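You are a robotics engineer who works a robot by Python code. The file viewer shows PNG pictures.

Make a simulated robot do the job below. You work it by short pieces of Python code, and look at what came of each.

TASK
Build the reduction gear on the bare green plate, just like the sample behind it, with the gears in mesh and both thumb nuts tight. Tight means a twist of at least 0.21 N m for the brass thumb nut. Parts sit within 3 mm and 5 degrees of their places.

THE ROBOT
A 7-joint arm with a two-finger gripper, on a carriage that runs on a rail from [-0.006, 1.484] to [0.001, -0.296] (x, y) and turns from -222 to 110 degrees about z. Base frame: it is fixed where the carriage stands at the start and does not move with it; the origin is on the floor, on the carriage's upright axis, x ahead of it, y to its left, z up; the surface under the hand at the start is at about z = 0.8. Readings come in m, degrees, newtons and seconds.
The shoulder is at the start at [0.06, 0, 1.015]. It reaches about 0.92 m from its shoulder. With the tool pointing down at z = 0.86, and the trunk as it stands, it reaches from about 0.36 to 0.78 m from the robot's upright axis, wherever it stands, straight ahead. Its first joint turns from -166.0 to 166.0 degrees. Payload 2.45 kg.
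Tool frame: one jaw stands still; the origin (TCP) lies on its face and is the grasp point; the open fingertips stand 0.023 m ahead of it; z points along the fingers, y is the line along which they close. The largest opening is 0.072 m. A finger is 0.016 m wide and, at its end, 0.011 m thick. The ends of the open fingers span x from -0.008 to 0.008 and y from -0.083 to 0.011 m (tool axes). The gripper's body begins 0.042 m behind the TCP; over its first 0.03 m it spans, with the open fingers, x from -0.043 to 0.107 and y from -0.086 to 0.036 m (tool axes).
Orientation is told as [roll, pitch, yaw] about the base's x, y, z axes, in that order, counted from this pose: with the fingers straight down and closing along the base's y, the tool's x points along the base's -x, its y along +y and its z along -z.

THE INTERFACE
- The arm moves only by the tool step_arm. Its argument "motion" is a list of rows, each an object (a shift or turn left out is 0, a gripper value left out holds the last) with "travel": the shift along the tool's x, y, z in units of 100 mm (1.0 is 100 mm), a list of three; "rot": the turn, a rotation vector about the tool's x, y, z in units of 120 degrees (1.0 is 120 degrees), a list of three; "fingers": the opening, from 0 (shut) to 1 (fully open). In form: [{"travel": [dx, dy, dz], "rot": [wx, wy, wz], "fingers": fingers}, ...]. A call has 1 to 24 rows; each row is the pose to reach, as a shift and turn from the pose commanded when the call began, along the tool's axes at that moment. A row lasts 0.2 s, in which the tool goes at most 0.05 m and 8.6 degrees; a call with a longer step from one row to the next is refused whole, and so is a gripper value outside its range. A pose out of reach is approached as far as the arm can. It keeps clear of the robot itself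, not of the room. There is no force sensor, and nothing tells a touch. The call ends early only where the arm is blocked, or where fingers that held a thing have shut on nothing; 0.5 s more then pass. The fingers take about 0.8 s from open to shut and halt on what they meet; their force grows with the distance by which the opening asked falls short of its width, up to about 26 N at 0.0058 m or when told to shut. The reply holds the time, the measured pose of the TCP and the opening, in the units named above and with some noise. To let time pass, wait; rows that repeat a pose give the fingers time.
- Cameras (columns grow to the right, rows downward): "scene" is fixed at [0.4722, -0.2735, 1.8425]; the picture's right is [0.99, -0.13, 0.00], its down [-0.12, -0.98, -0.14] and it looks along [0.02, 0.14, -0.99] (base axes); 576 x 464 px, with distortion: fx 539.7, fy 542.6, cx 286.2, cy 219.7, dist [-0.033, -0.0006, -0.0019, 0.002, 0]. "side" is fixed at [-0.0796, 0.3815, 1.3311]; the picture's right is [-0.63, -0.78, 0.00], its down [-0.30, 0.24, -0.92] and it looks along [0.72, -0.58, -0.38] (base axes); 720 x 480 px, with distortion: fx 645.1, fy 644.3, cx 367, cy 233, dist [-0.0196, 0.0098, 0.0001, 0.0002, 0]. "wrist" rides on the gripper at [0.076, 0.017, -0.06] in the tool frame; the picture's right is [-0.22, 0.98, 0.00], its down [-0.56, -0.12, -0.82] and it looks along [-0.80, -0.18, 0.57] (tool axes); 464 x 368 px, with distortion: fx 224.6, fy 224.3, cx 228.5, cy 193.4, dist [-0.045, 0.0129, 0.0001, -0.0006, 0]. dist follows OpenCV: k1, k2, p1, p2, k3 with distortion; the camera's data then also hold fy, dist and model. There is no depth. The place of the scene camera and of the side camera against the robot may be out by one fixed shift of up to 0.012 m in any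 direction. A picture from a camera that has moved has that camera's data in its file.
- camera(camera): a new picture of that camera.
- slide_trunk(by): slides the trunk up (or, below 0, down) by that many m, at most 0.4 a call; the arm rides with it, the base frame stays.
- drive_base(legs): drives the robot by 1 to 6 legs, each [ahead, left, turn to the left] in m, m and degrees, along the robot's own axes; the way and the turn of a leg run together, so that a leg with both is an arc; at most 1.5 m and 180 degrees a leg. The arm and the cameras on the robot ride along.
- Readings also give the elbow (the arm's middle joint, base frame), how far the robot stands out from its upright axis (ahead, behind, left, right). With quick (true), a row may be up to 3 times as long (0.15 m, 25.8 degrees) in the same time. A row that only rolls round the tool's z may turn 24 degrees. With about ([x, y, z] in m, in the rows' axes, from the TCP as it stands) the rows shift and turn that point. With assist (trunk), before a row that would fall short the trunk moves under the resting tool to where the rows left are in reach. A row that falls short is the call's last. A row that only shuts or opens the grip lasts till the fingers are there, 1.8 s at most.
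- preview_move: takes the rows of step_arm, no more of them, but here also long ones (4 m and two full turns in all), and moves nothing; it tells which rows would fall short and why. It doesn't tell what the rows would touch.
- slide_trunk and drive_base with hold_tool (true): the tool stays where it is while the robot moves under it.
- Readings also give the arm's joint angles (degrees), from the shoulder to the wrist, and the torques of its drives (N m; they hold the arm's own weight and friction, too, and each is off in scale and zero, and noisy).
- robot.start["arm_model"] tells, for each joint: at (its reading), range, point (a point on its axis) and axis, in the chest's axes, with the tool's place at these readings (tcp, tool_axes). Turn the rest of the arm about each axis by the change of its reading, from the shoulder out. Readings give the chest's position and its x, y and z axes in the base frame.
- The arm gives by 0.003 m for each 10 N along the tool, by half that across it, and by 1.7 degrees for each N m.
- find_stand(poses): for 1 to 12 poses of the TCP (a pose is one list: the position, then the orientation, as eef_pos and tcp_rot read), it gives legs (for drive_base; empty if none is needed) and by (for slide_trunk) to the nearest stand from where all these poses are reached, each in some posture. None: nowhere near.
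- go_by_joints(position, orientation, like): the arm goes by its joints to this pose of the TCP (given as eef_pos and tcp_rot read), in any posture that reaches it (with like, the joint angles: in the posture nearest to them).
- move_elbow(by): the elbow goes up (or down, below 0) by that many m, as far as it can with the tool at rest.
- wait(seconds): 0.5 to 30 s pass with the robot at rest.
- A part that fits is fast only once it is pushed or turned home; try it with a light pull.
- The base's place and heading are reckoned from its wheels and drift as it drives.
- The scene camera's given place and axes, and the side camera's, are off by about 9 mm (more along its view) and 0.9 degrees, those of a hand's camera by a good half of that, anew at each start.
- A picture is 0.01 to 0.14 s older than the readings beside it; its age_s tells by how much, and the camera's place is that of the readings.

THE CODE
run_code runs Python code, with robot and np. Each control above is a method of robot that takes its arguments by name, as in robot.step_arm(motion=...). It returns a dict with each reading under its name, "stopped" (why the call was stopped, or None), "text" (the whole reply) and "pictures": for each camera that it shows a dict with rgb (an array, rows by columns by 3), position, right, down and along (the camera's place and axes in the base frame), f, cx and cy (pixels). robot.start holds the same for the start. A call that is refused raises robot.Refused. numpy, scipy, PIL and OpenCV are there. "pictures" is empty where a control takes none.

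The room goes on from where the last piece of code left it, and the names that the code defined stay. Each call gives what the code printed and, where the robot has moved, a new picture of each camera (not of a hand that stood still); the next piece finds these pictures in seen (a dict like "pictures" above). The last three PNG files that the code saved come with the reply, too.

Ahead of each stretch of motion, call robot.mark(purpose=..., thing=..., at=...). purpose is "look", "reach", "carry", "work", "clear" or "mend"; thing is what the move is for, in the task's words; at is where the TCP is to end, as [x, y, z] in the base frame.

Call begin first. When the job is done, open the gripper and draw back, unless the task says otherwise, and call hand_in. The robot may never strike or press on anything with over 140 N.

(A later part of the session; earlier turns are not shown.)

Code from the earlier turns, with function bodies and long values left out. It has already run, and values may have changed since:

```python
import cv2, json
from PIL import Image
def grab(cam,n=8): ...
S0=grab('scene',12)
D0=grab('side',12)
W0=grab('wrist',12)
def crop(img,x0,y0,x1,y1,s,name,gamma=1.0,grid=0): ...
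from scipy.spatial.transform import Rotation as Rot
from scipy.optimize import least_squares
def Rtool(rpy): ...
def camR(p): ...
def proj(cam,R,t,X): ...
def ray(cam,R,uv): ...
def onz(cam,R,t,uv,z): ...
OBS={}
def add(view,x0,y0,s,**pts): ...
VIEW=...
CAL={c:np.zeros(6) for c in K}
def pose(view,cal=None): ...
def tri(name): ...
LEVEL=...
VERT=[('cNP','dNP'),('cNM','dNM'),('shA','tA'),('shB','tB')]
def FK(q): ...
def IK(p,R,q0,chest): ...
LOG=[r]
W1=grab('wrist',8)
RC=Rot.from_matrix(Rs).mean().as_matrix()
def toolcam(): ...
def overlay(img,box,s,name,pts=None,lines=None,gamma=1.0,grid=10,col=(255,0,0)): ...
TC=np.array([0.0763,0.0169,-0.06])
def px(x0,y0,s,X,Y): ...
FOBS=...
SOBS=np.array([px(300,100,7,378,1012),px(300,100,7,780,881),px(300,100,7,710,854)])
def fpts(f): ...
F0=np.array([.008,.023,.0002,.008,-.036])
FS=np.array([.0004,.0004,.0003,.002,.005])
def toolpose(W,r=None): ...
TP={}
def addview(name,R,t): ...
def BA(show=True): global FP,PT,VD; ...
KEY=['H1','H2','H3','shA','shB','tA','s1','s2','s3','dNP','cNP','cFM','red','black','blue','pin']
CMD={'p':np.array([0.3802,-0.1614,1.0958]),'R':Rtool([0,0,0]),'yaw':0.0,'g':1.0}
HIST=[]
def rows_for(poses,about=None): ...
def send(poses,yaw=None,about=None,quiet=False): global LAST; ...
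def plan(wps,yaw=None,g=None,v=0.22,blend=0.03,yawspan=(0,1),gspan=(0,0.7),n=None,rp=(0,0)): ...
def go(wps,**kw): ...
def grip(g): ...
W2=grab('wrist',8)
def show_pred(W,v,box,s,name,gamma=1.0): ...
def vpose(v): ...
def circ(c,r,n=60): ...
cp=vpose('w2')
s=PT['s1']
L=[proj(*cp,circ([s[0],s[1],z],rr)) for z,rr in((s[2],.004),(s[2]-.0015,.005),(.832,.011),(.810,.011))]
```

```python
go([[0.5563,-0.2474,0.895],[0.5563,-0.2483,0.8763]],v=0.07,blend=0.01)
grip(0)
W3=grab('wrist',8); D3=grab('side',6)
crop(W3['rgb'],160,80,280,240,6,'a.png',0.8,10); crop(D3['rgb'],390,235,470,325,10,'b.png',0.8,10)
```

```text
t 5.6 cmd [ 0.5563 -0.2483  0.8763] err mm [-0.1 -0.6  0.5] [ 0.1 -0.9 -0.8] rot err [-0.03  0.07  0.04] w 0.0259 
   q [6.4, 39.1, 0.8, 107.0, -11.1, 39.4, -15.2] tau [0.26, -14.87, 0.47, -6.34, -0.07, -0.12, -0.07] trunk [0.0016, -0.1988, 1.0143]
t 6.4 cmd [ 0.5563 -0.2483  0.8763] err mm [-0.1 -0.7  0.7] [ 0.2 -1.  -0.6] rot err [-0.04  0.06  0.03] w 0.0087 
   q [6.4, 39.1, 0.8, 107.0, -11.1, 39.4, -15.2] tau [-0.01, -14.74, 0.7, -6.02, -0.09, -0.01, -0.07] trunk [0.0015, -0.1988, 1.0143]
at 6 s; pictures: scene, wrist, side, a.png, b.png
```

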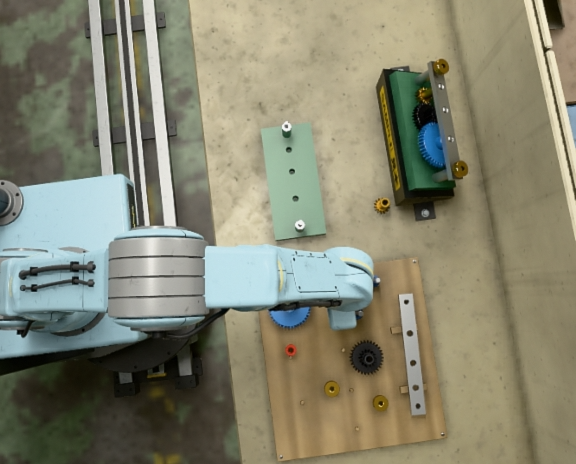

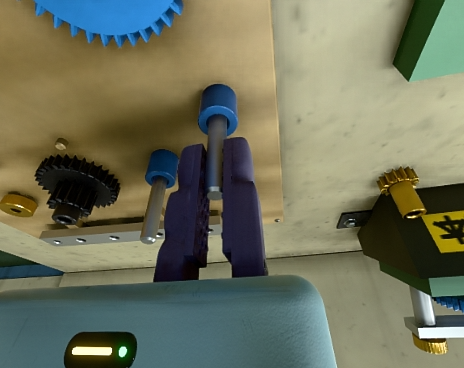

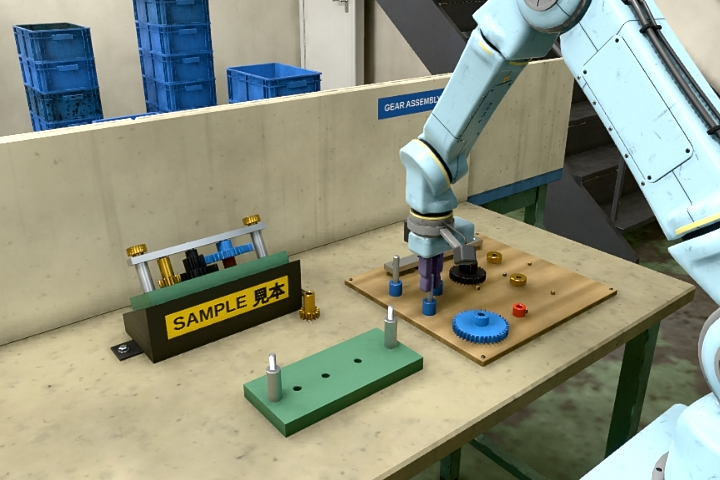

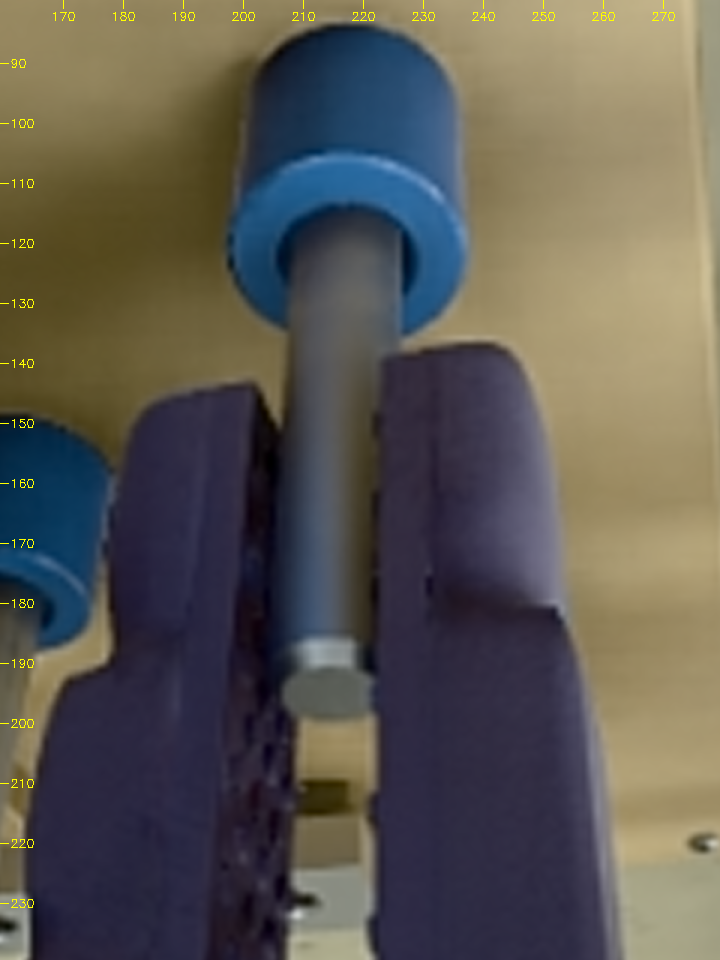

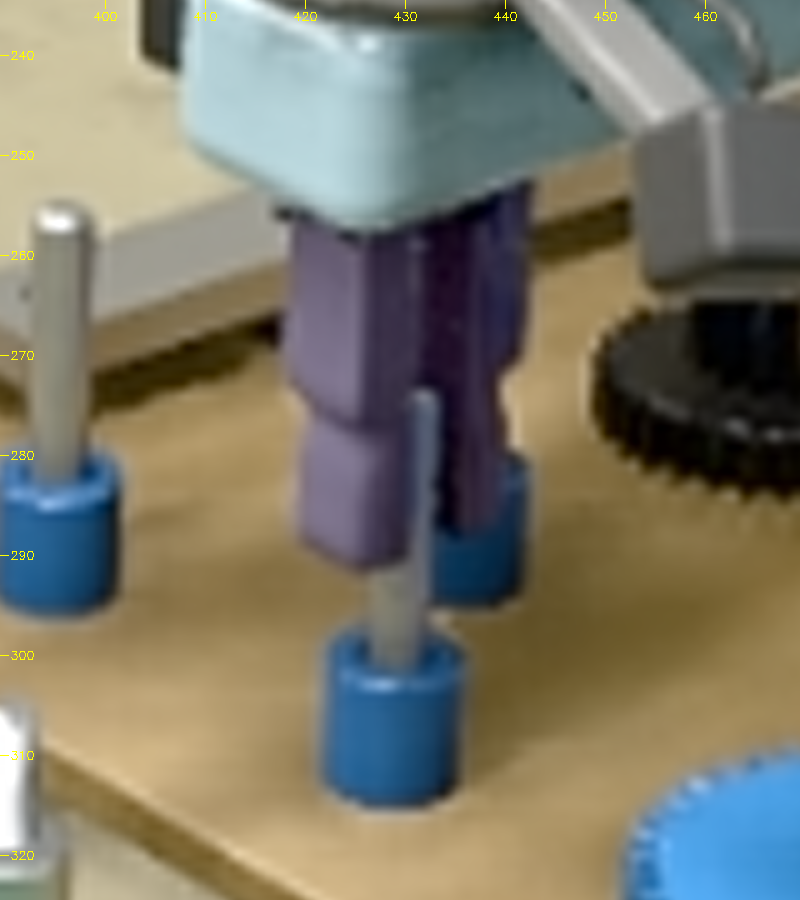

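```python
addview('w3',LAST['mR'],LAST['mt'])
robot.mark(purpose="carry",thing="first shaft",at=[0.510,0.027,0.870])
go([[0.5563,-0.2483,0.968],[0.5102,0.0272,0.968],[0.5102,0.0272,0.905]],v=0.2,blend=0.04)
W4=grab('wrist',8); D4=grab('side',8); addview('w4',LAST['mR'],LAST['mt'])
show_pred(W3,'w3',(0,40,464,260),3,'a.png'); show_pred(W4,'w4',(0,0,464,260),3,'b.png')
crop(W4['rgb'],180,60,260,205,8,'c.png',0.8,10)
```

```text
t 9.8 cmd [0.5102 0.0272 0.905 ] err mm [ 0.1 -0.6  0. ] [-0.8 -0.4 -0.6] rot err [-0.02  0.15 -0.  ] w 0.0087 
   q [-25.2, 36.5, 2.1, 105.5, -13.5, 44.2, 16.9] tau [0.02, -15.03, 0.72, -6.33, 0.01, -0.06, -0.05] trunk [0.0015, -0.1988, 1.0143]
{'b2': [474.0, 585.0], 'b3': [342.0, 594.0], 'b4': [243.0, 601.0], 'b5': [174.0, 606.0], 'black': [193.0, 538.0], 'cFM': [1222.0, 128.0], 'nut2': [48.0, 510.0], 'p1': [184.0, 316.0], 'pin': [1242.0, 523.0], 's1': [646.0, 461.0], 's2': [737.0, 640.0], 's3': [445.0, 598.0], 'sFM': [161.0, 610.0], 'sFP': [830.0, 542.0]}
{'H1': [661.0, 253.0], 'H2': [477.0, 296.0], 'H3': [279.0, 343.0], 'b2': [60.0, 735.0], 'cFM': [193.0, 514.0], 'cFP': [888.0, 390.0], 'pin': [463.0, 707.0], 's2': [77.0, 779.0], 'sFP': [322.0, 706.0], 'shA': [840.0, 346.0], 'shB': [6.0, 510.0], 'tA': [859.0, 432.0]}
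at 10 s; pictures: scene, wrist, side, a.png, b.png, c.png
```

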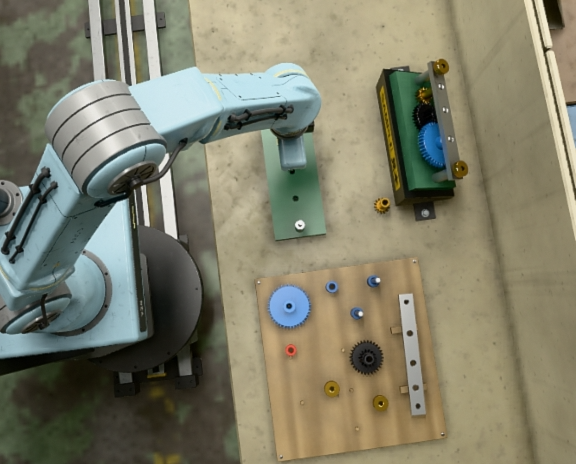

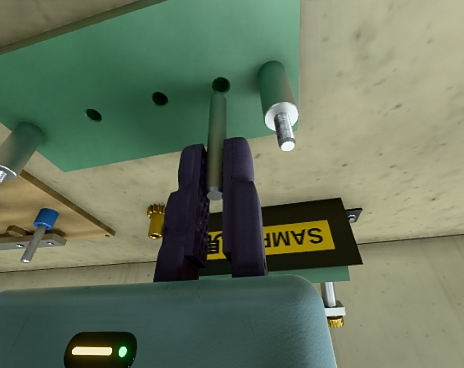

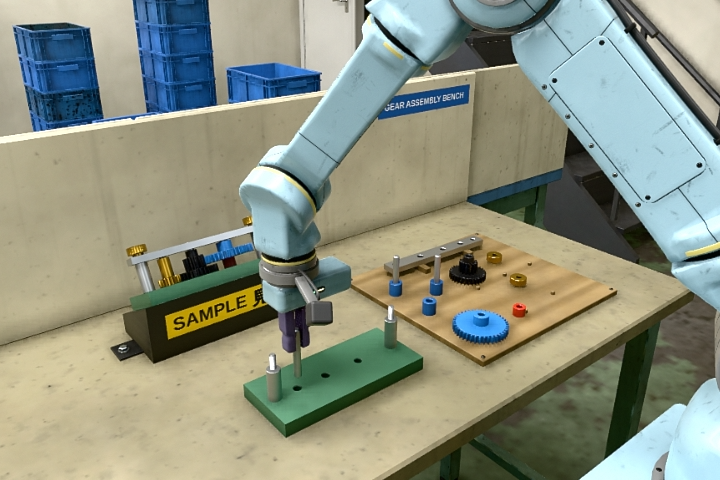

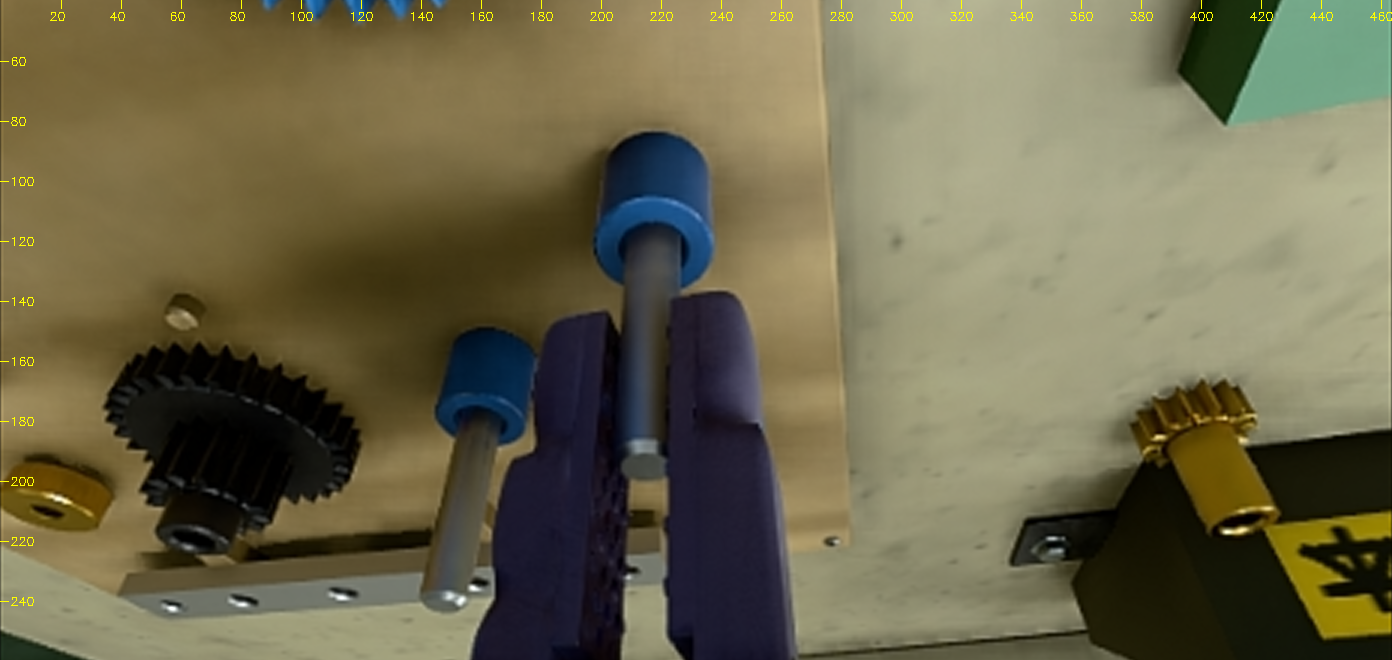

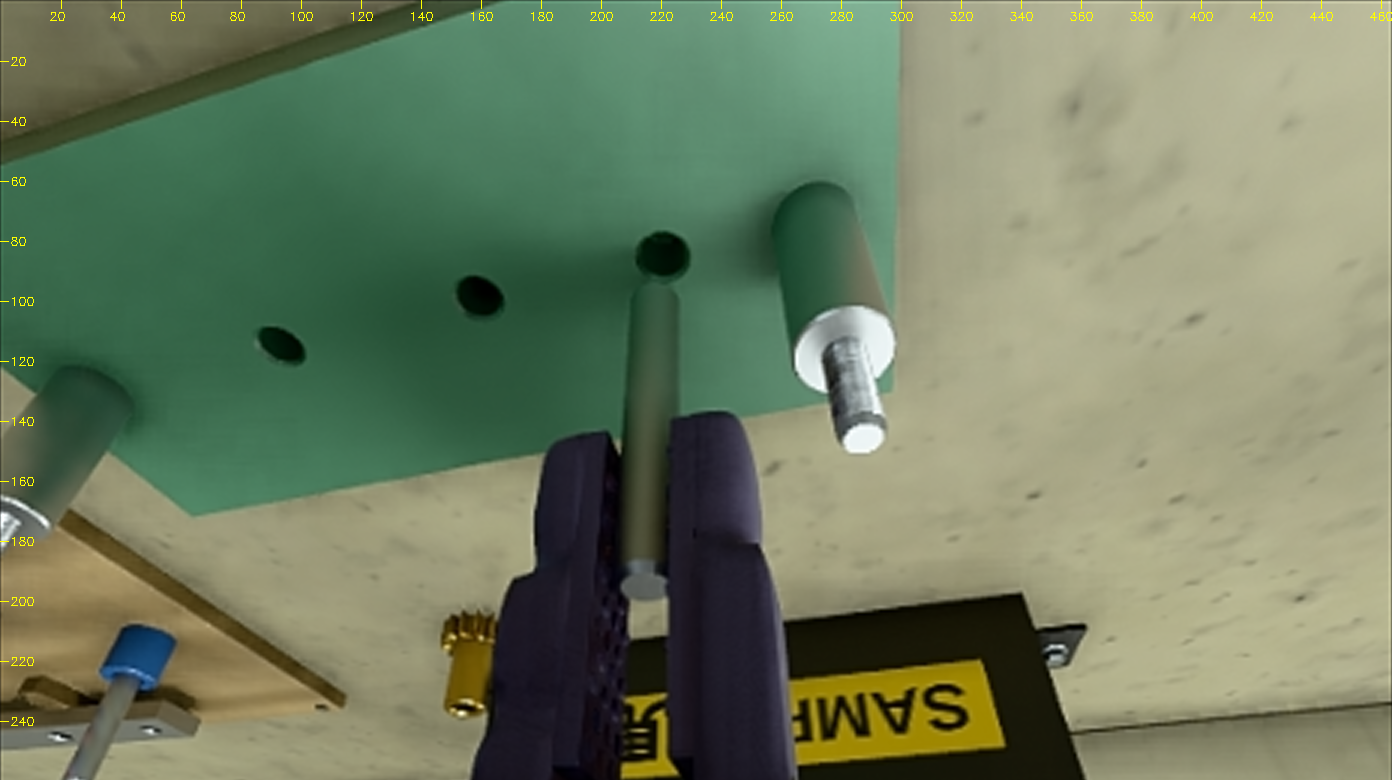

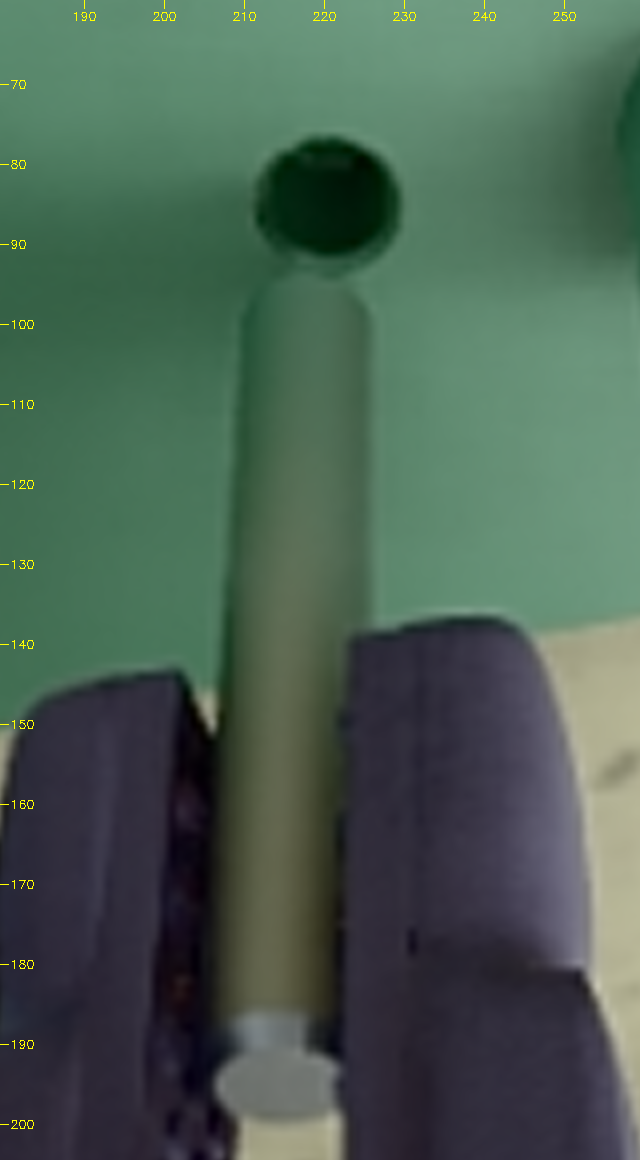

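```python
add('w3',0,40,3,b3=(342,594),b4=(243,600.5),b5=(172,606),black=(191,538),cFM=(1226,126),nut2=(46,512),p1=(181,318),pin=(1244,521),s3=(443,602),sFP=(832,541))
add('w4',0,0,3,H1=(663,256),H2=(480,298),H3=(280,346),cFM=(193,517),cFP=(892,391),pin=(464,709),sFP=(321,707),shA=(844,349),tA=(863,438))
BA(KEY+['shB','tB'])
def tpose(v):
    d=VD.get(v,np.zeros(6)); R,t=TP[v]; return Rot.from_rotvec(d[3:]).as_matrix()@R,t+d[:3]
R3,t3=tpose('w3'); print('s1 in tool',R3.T@(PT['s1']-t3))
R4,t4=tpose('w4'); print('H1 in tool',R4.T@(PT['H1']-t4),'H1-t',PT['H1']-t4,'t4-cmd',t4-CMD['p'])
tc=toolcam(); print('top',onz(*tc,px(180,60,8,281,1084),-0.0012))
def cyl(cp,c0,c1,r):
    c0=np.array(c0,float);c1=np.array(c1,float);a=(c1-c0)/np.linalg.norm(c1-c0)
    d=cp[2]-c0; d-=a*(d@a); D=np.linalg.norm(d); d/=D; e=np.cross(a,d)
    th=np.linspace(0,2*np.pi,61)[:,None]; C=r*(np.cos(th)*d+np.sin(th)*e)
    L=[proj(*cp,c0+C),proj(*cp,c1+C)]
    for sg in(1,-1):
        o=r*(r/D*d+sg*np.sqrt(1-(r/D)**2)*e); L.append(proj(*cp,np.linspace(c0+o,c1+o,12)))
    return L
st=np.array([0,-0.0045,-0.001]); sb=np.array([0,-0.0045,0.068])
L=cyl(tc,st+[0,0,.001],sb-[0,0,.001],.005)+[proj(*vpose('w4'),circ(PT['H1'],.0062))]
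overlay(W4['rgb'],(180,60,260,205),8,'a.png',lines=L,gamma=0.8)
sp=pose('side'); L=cyl(sp,t4+R4@st,t4+R4@(sb-[0,0,.001]),.005)+[proj(*sp,circ(PT['H1'],.0062))]
a=overlay(D4['rgb'],(275,320,320,400),14,None,lines=L); b=crop(D4['rgb'],275,320,320,400,14,None); Image.fromarray(np.hstack([a,b])).save('b.png')
```

```text
fingers [[0.2, 0.1], [-0.4, -0.3], [-0.2, -0.1], [-0.1, 0.3], [0.3, -0.7], [0.2, 0.5]] [[0.4, -0.1], [-0.1, 0.4], [-0.1, -0.1]] [ 0.0076  0.0229  0.0005  0.0078 -0.0308]
scene rms 0.18 {} 
side rms 0.16 {} 
w0 rms 0.28 {'tB': [-0.3, 1.0], 'pin': [-0.3, -0.6]} [ 0.     -0.      0.0009 -0.0005  0.0003 -0.0001]
w1 rms 0.22 {} [-0.0001  0.0002 -0.0002  0.0002  0.0008 -0.0001]
w2 rms 0.16 {} [-0.0002  0.0001  0.0004 -0.0005 -0.0005  0.0003]
w3 rms 0.17 {} [ 0.0003  0.     -0.0002  0.0004 -0.0014 -0.0004]
w4 rms 0.13 {} [-0.0001 -0.0004 -0.0004  0.0001  0.0001  0.0003]
{'scene': array([ 0.0007, -0.0121, -0.0124,  0.0018, -0.0044,  0.0052]), 'wrist': array([ 0.0011, -0.0037,  0.0017, -0.0117, -0.0015,  0.006 ]), 'side': array([-0.0043,  0.0045,  0.0096, -0.0103,  0.002 , -0.0045])} [0.0003 0.0004 0.0008 0.0013 0.0014 0.0012]
H1 [0.5106 0.0221 0.8187] [0.0007 0.0005 0.0008]
H2 [ 0.5109 -0.0219  0.8187] [0.0007 0.0005 0.0008]
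H3 [ 0.511  -0.0764  0.8188] [0.0007 0.0005 0.0008]
black [ 0.6031 -0.393   0.8503] [0.0008 0.0007 0.0008]
blue [ 0.4715 -0.2794  0.8363] [0.0007 0.0006 0.0009]
cFM [ 0.5612 -0.1514  0.8189] [0.0006 0.0005 0.0008]
cNP [0.461  0.0717 0.8188] [0.0008 0.0006 0.0008]
dNP [0.4608 0.0718 0.7999] [0.0008 0.0006 0.0008]
pin [ 0.6779 -0.1102  0.8409] [0.0007 0.0006 0.0008]
red [ 0.464  -0.3603  0.8245] [0.0007 0.0007 0.0009]
s1 [ 0.5568 -0.2542  0.8779] [0.0007 0.0005 0.0008]
s2 [ 0.6358 -0.2533  0.8778] [0.0008 0.0006 0.0008]
s3 [ 0.5966 -0.3089  0.8781] [0.0008 0.0006 0.0008]
shA [0.5103 0.0553 0.8619] [0.0007 0.0006 0.0008]
shB [ 0.511  -0.1342  0.8618] [0.0007 0.0005 0.0008]
tA [0.5104 0.0552 0.8837] [0.0007 0.0006 0.0008]
tB [ 0.511  -0.1342  0.8834] [0.0007 0.0005 0.0008]
s1 in tool [-0.0002 -0.005  -0.0017]
H1 in tool [-0.001  -0.0042  0.0855] H1-t [ 0.0008 -0.0042 -0.0855] t4-cmd [-0.0004 -0.0009 -0.0008]
top [[-0.0018 -0.0057 -0.0012]]
at 10 s; pictures: a.png, b.png
```

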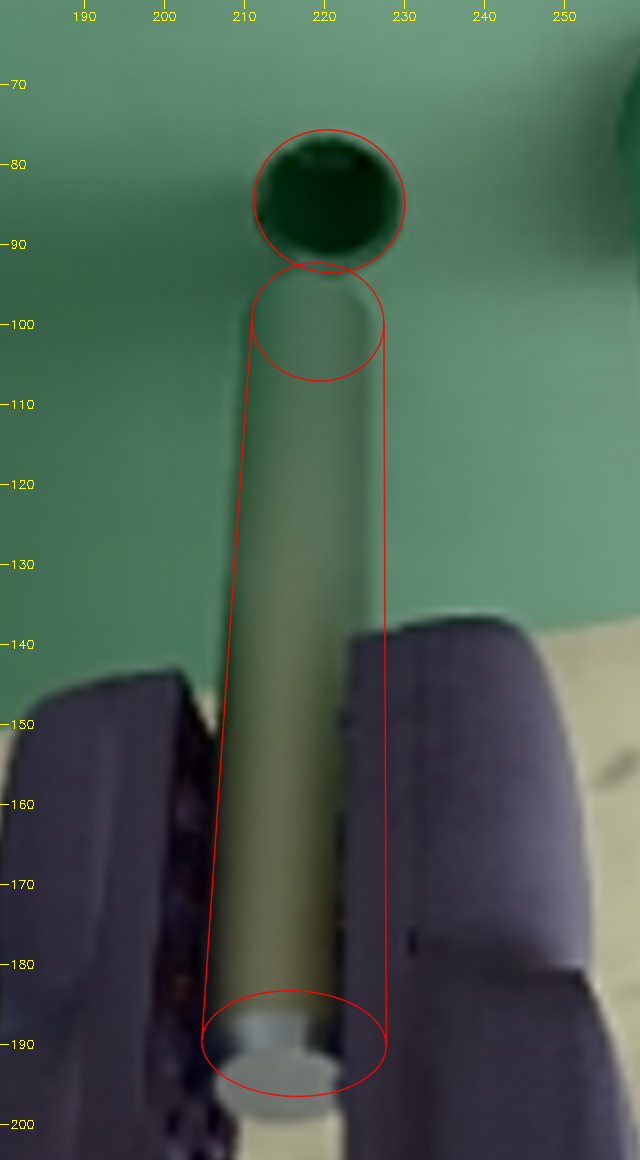

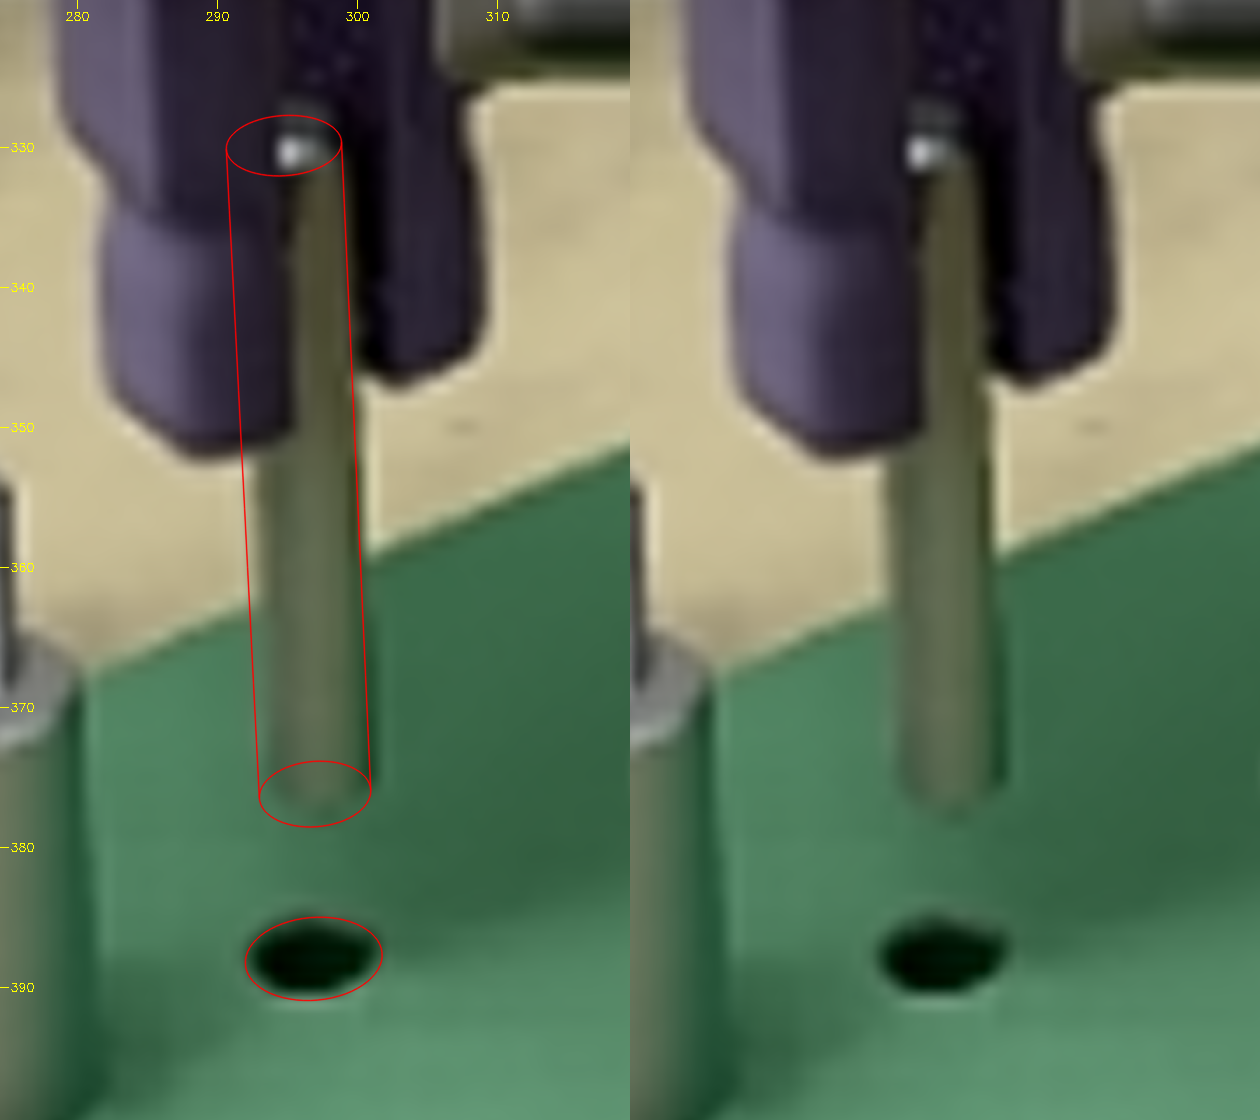

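```python
def jac(q):
    q=np.array(q,float); p,R=FK(q); J=np.zeros((6,7))
    for i in range(7):
        d=q.copy(); d[i]+=0.01; p2,R2=FK(d); J[:3,i]=(p2-p)/np.radians(.01); J[3:,i]=Rot.from_matrix(R2@R.T).as_rotvec()/np.radians(.01)
    return J
def force(ref,h=None):
    h=h or LAST; J=jac(h['joint angles']); d=np.array(h['joint torques'])-ref['joint torques']
    w=1/np.array([.3,.3,.25,.25,.08,.08,.05])
    F=np.linalg.lstsq((J[:3].T)*w[:,None],-d*w,rcond=None)[0]
    print('   F on tool',F.round(1),'dtau',d.round(2)); return F
REF=LAST
go([[0.5111,0.0283,0.893],[0.5111,0.0283,0.8765]],v=0.035,blend=0.004); force(REF)
def look(box=(160,60,280,220),sbox=None,n=5,g=0.8):
    global W,D
    W=grab('wrist',n); D=grab('side',n)
    if sbox is None:
        u=proj(*pose('side'),CMD['p']-[0,0,0.03])[0].astype(int); sbox=(u[0]-40,u[1]-48,u[0]+40,u[1]+48)
    sbox=tuple(int(a) for a in sbox)
    a=crop(W['rgb'],*box,960//(box[3]-box[1]),None,g,10); b=crop(D['rgb'],*sbox,960//(sbox[3]-sbox[1]),None,g,10)
    h=min(len(a),len(b)); Image.fromarray(np.hstack([a[:h],b[:h]])).save('a.png')
look()
```

```text
t 11.6 cmd [0.5111 0.0283 0.8765] err mm [-0.1 -0.4 -0.1] [ 0.6  0.5 -0.3] rot err [-0.05  0.1  -0.  ] w 0.0087 
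   q [-25.4, 39.6, 1.9, 105.8, -12.6, 40.2, 18.2] tau [0.03, -15.56, 0.79, -6.05, -0.09, 0.03, -0.11] trunk [0.0014, -0.1988, 1.0143]
   F on tool [ 0.7  0.5 -1.1] dtau [ 0.01 -0.53  0.07  0.28 -0.1   0.09 -0.06]
at 12 s; pictures: scene, wrist, side, a.png
```

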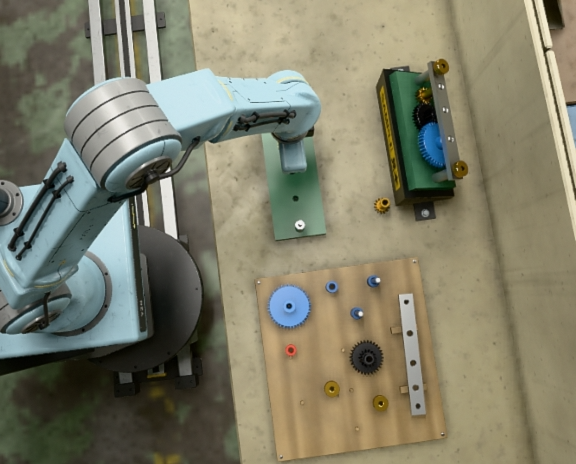

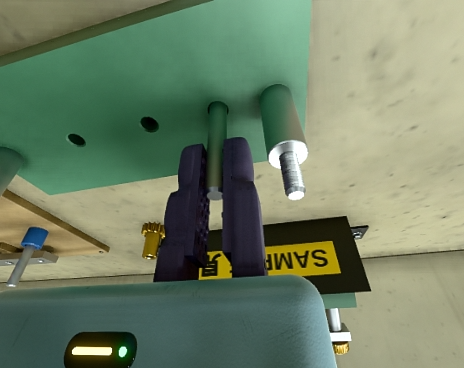

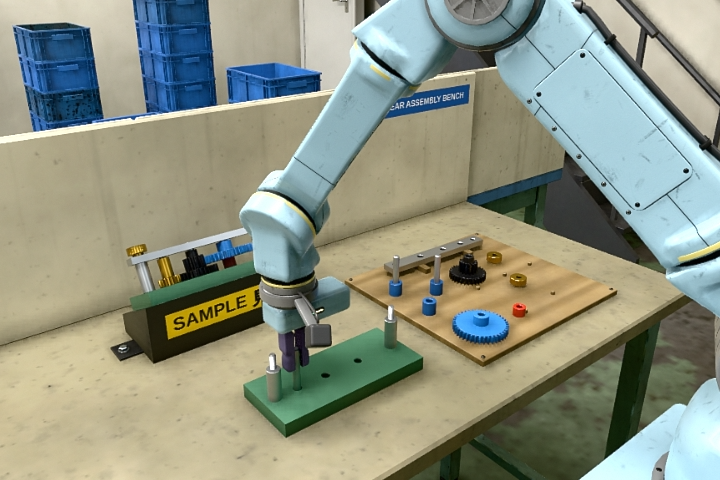

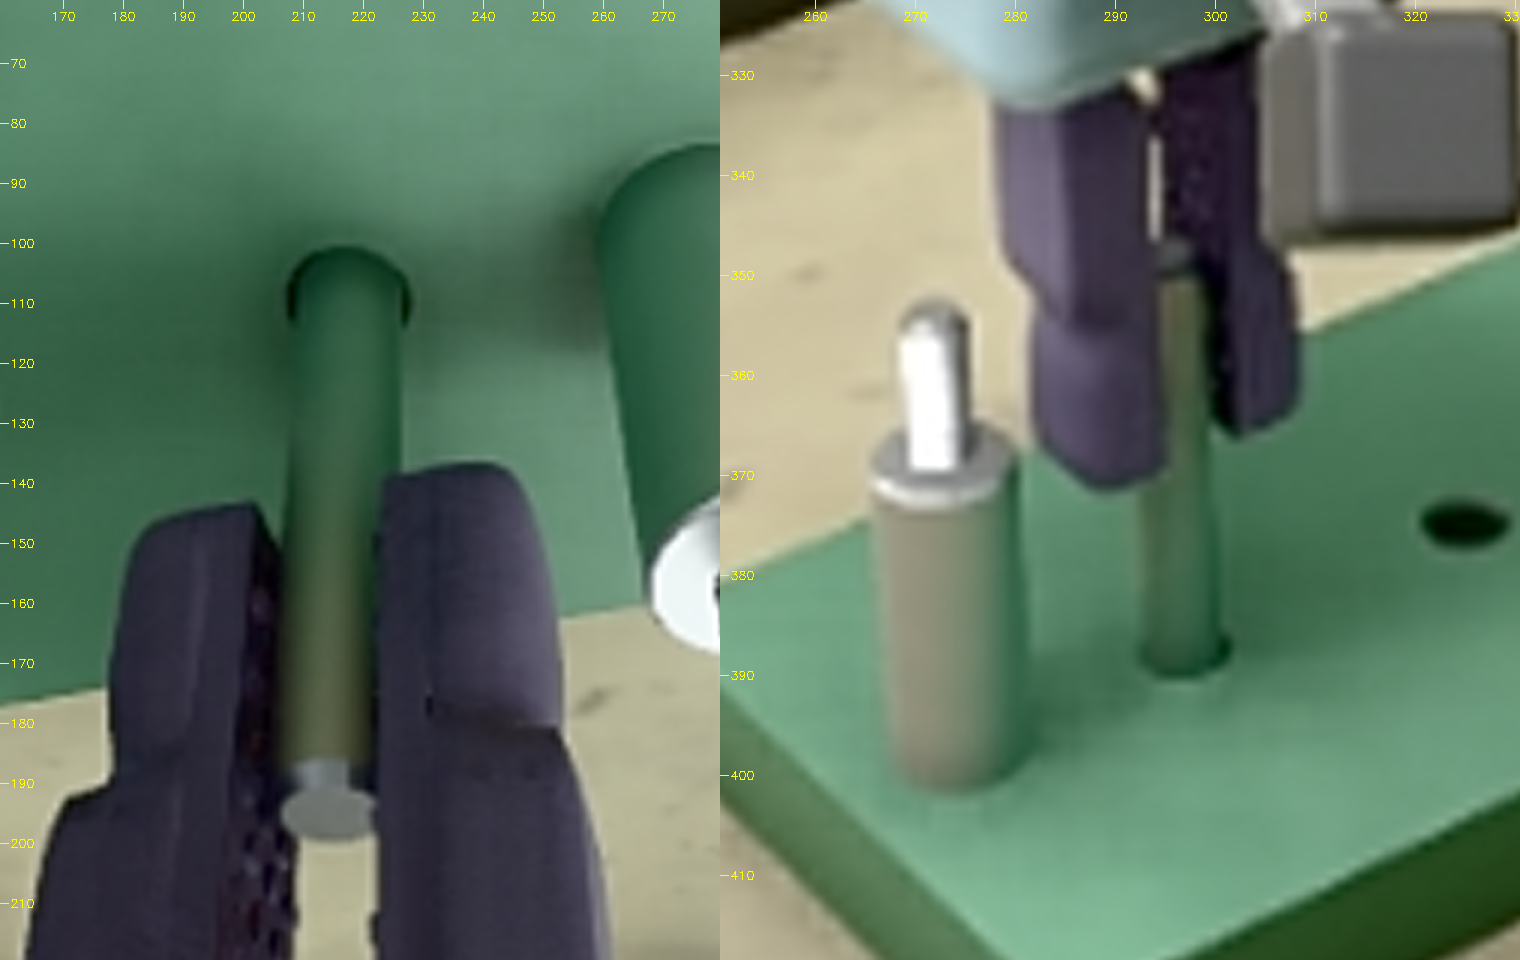

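```python
REF=LAST; W5=W; addview('w5',LAST['mR'],LAST['mt'])
go([[0.5111,0.0283,0.8685]],v=0.025); force(REF); look()
```

```text
t 12.3 cmd [0.5111 0.0283 0.8685] err mm [-1.7  0.6  2.2] [-0.1 -0.6  2.1] rot err [0.01 0.02 0.07] w 0.0087 
   q [-25.4, 40.2, 1.9, 105.8, -12.4, 39.5, 18.5] tau [-0.42, -12.66, 0.65, -4.87, -0.09, -0.31, -0.06] trunk [0.0012, -0.1989, 1.0145]
   F on tool [-1.3 -0.9  6.7] dtau [-0.45  2.9  -0.14  1.18  0.   -0.34  0.05]
at 12 s; pictures: scene, wrist, side, a.png
```

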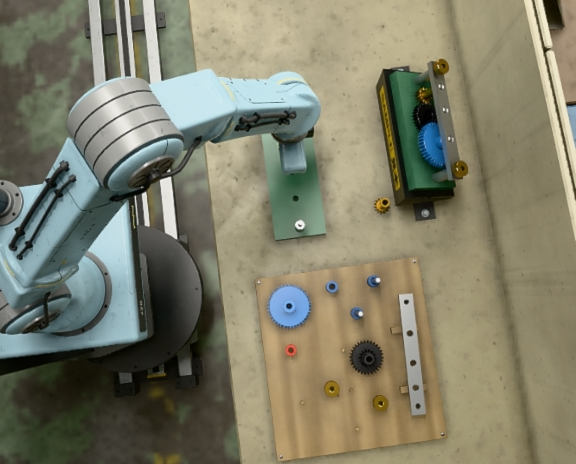

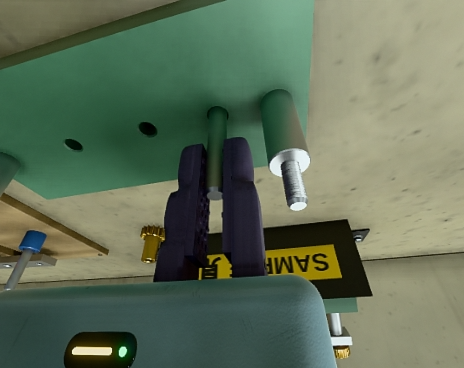

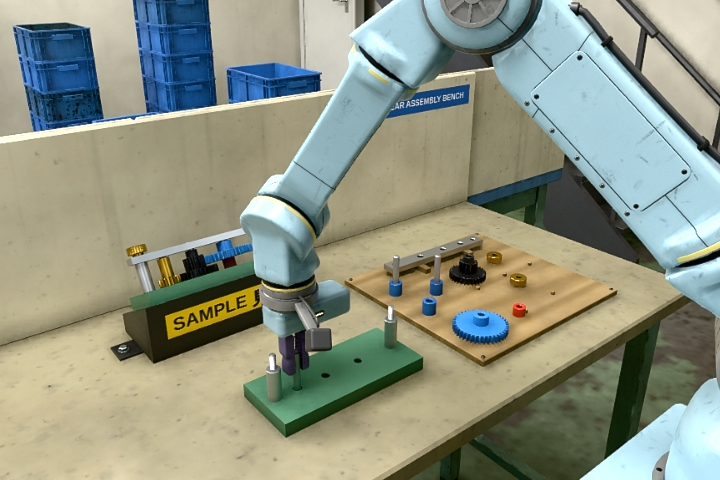

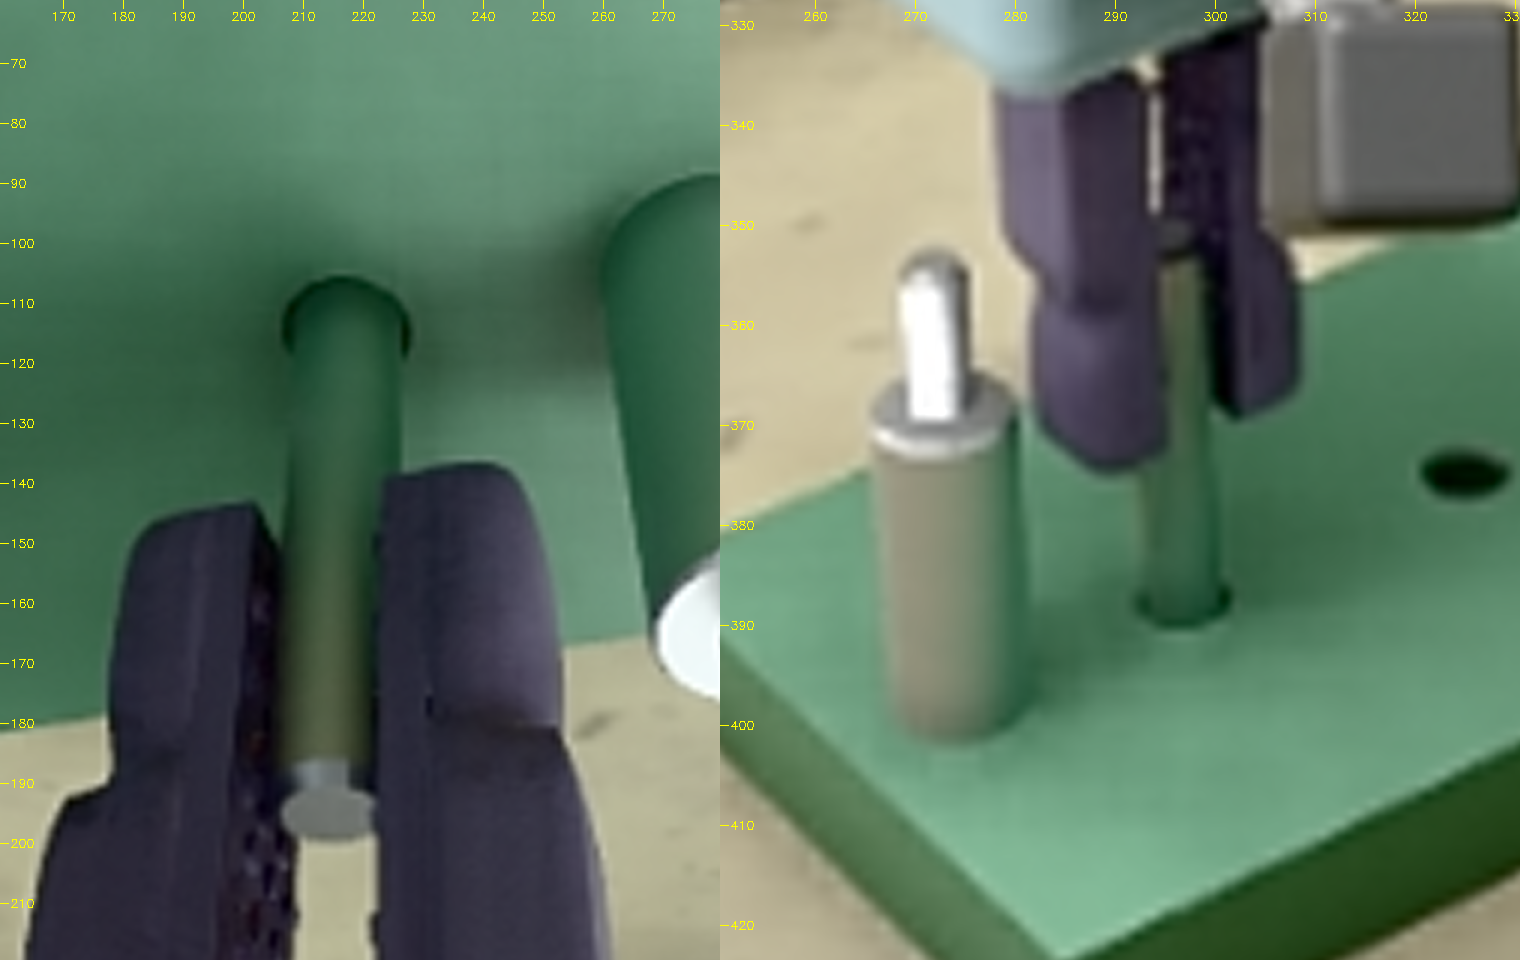

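```python
W6=W; D6=D
robot.mark(purpose="work",thing="first shaft",at=[0.511,0.028,0.870])
go([[0.5111,0.0283,0.8645]],v=0.02); force(REF); W7=grab('wrist',5)
go([[0.5111,0.0283,0.8725]],v=0.03); force(REF); look(); W8=W
def track(A,B,pts,win=21):
    a=cv2.cvtColor(np.clip(A['rgb'],0,255).astype(np.uint8),cv2.COLOR_RGB2GRAY); b=cv2.cvtColor(np.clip(B['rgb'],0,255).astype(np.uint8),cv2.COLOR_RGB2GRAY)
    p=np.array(pts,np.float32).reshape(-1,1,2); q,_,_=cv2.calcOpticalFlowPyrLK(a,b,p,None,winSize=(win,win),maxLevel=1); return (q-p).reshape(-1,2).round(2).tolist()
for X in (W7,W8): print(track(W6,X,[(298,205),(148,129),(215,196)]))
```

```text
t 12.9 cmd [0.5111 0.0283 0.8645] err mm [-1.7  0.7  6.1] [-0.2 -0.6  6.1] rot err [-0.06 -0.01  0.06] w 0.0087 
   q [-25.5, 40.2, 1.8, 105.8, -12.4, 39.4, 18.6] tau [-0.22, -9.62, 0.94, -3.56, -0.03, -0.56, -0.03] trunk [-0.0004, -0.1993, 1.0142]
   F on tool [-2.2 -1.6 13.5] dtau [-0.25  5.94  0.15  2.49  0.06 -0.59  0.08]
t 13.7 cmd [0.5111 0.0283 0.8725] err mm [ 0.7  0.5 -0.4] [ 1.1 -0.4 -0.2] rot err [0.01 0.08 0.02] w 0.0087 
   q [-25.4, 40.0, 1.9, 105.8, -12.4, 39.7, 18.4] tau [0.12, -15.65, 1.34, -5.99, -0.11, 0.08, -0.18] trunk [0.0027, -0.1981, 1.0136]
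   F on tool [ 0.4 -0.3 -0.3] dtau [ 0.09 -0.09  0.55  0.06 -0.02  0.05 -0.07]
[[-0.2199999988079071, 0.25999999046325684], [0.019999999552965164, 0.029999999329447746], [-0.029999999329447746, 0.029999999329447746]]
[[-0.5099999904632568, -1.940000057220459], [0.2199999988079071, -0.8299999833106995], [0.019999999552965164, -0.009999999776482582]]
at 14 s; pictures: scene, wrist, side, a.png
```

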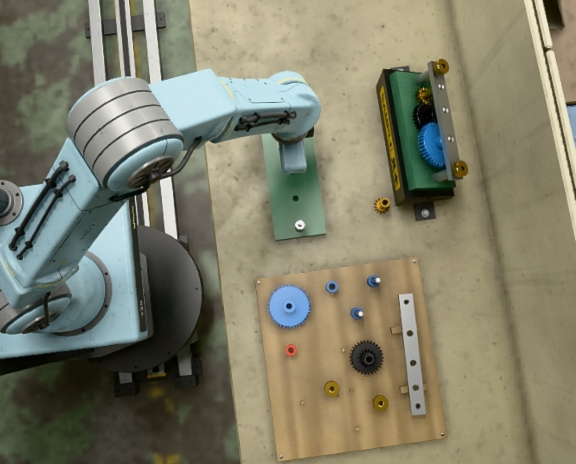

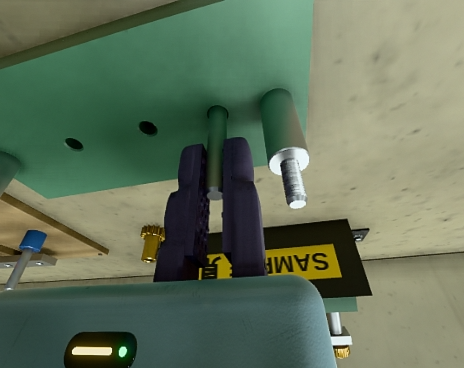

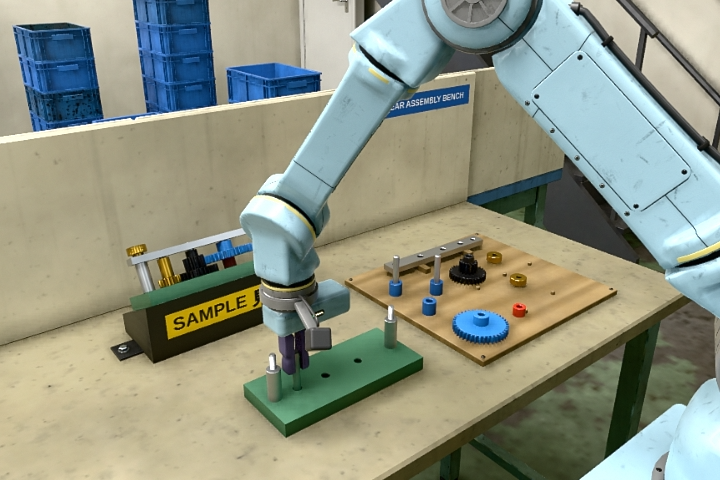

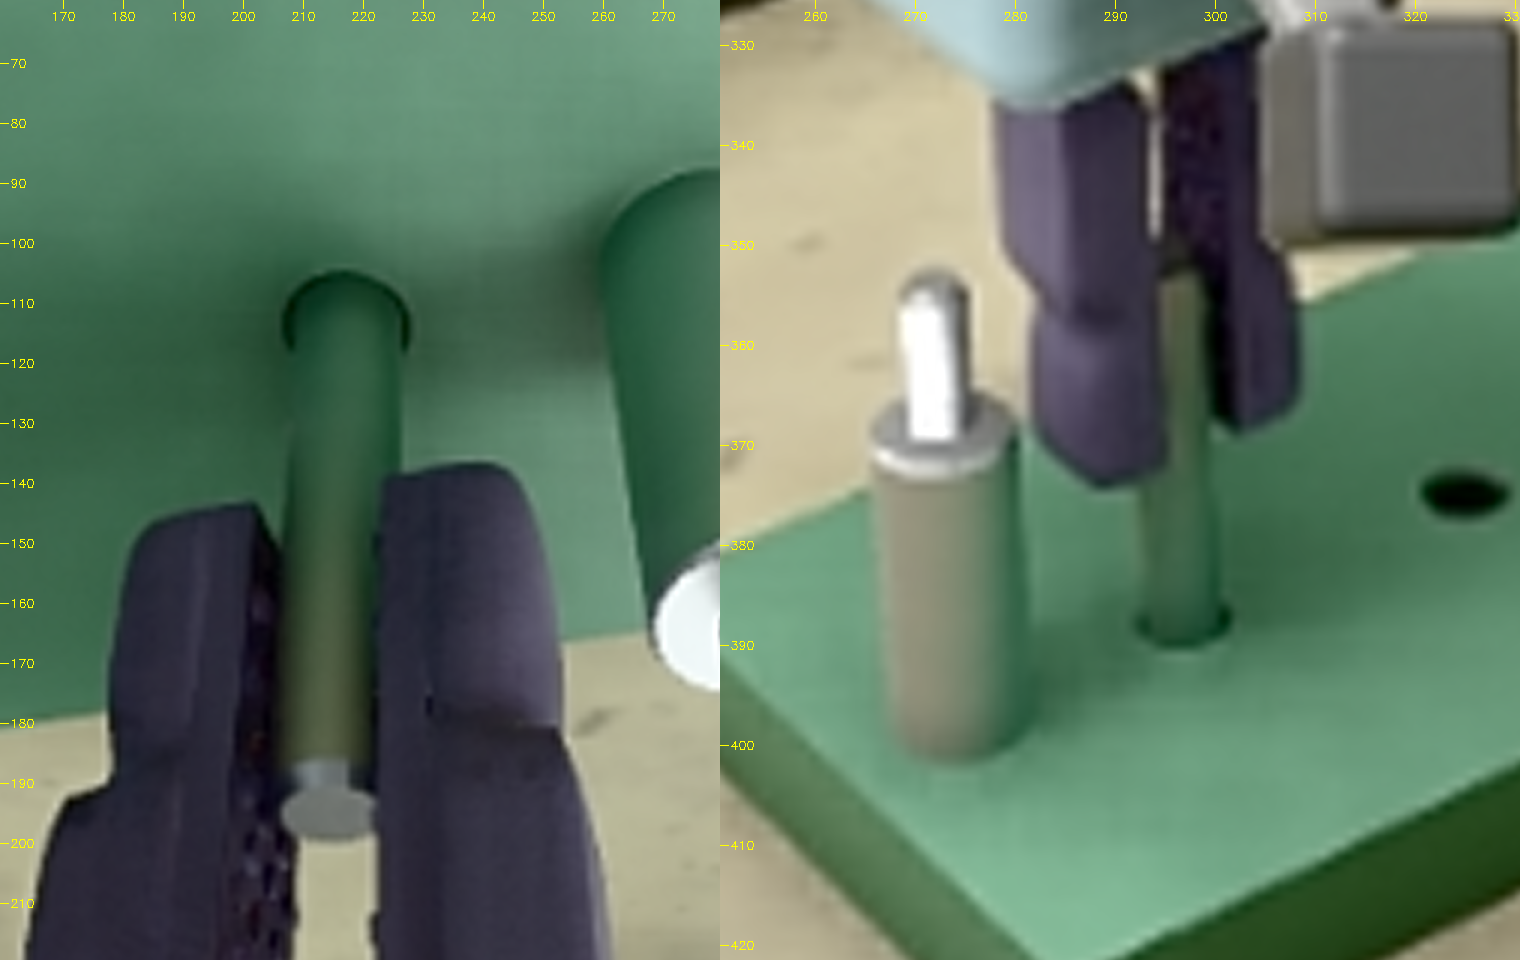

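```python
a=crop(S0['rgb'],432,78,460,146,14,None,0.9,10)
b=crop(D0['rgb'],150,222,240,268,12,None,1.5,10)
Image.fromarray(a).save('a.png'); Image.fromarray(b).save('b.png')
# bridge thickness on the tray, from the wrist picture w2
cp=vpose('w2'); zt=PT['b3'][2]; c=onz(*cp,px(0,0,4,214,839),zt)[0]; print('bridge top',zt,c)
for th in (.008,.010,.012): print(th,(proj(*cp,c-[0,0,th])+.5)*4-.5)
for k in ['mPl','mPl2','mBr','mBr2','b2','b3','b4','b5']: print(k,PT[k])
# sample frame
ey=PT['mPl2']-PT['mPl']; ey/=np.linalg.norm(ey)
d=(PT['mBr']+PT['mBr2']-PT['mPl']-PT['mPl2'])/2; print(d,np.hypot(d[0],d[2]))
tilt=np.arctan2(0.053,0.038)-np.arctan2(d[2],d[0]); print(np.degrees(tilt))
ez=np.array([np.sin(tilt),0,np.cos(tilt)]); ex=np.cross(ey,ez)
o=(PT['mBr']+PT['mBr2'])/2+ex*0.012
sp=pose('scene'); L=[]
for y in (0.0615,0.0173,-0.037):
    th=np.linspace(0,6.29,40)[:,None]; L.append(proj(*sp,o+ey*y+0.0055*(np.cos(th)*ex+np.sin(th)*ey)))
L.append(proj(*sp,np.array([o+ex*i*.012+ey*j*.11 for i,j in((1,1),(1,-1),(-1,-1),(-1,1))])))
c=overlay(S0['rgb'],(432,78,460,146),14,None,lines=L); Image.fromarray(np.hstack([a,c])).save('a.png')
```

```text
bridge top 0.829815074788833 [ 0.6678 -0.5029  0.8298]
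0.008 [[224.498  817.7939]]
0.01 [[227.0764 812.5918]]
0.012 [[229.6368 807.4286]]
mPl [ 0.7249 -0.1012  0.9002]
mPl2 [0.7262 0.1219 0.8992]
mBr [ 0.7836 -0.0996  0.931 ]
mBr2 [0.7832 0.1207 0.9304]
b2 [ 0.6884 -0.3588  0.8298]
b3 [ 0.6856 -0.4133  0.8298]
b4 [ 0.6835 -0.4574  0.8297]
b5 [ 0.6821 -0.4906  0.8298]
[0.0578 0.0003 0.031 ] 0.06559116743061401
26.16857580818562
at 14 s; pictures: b.png, a.png
```

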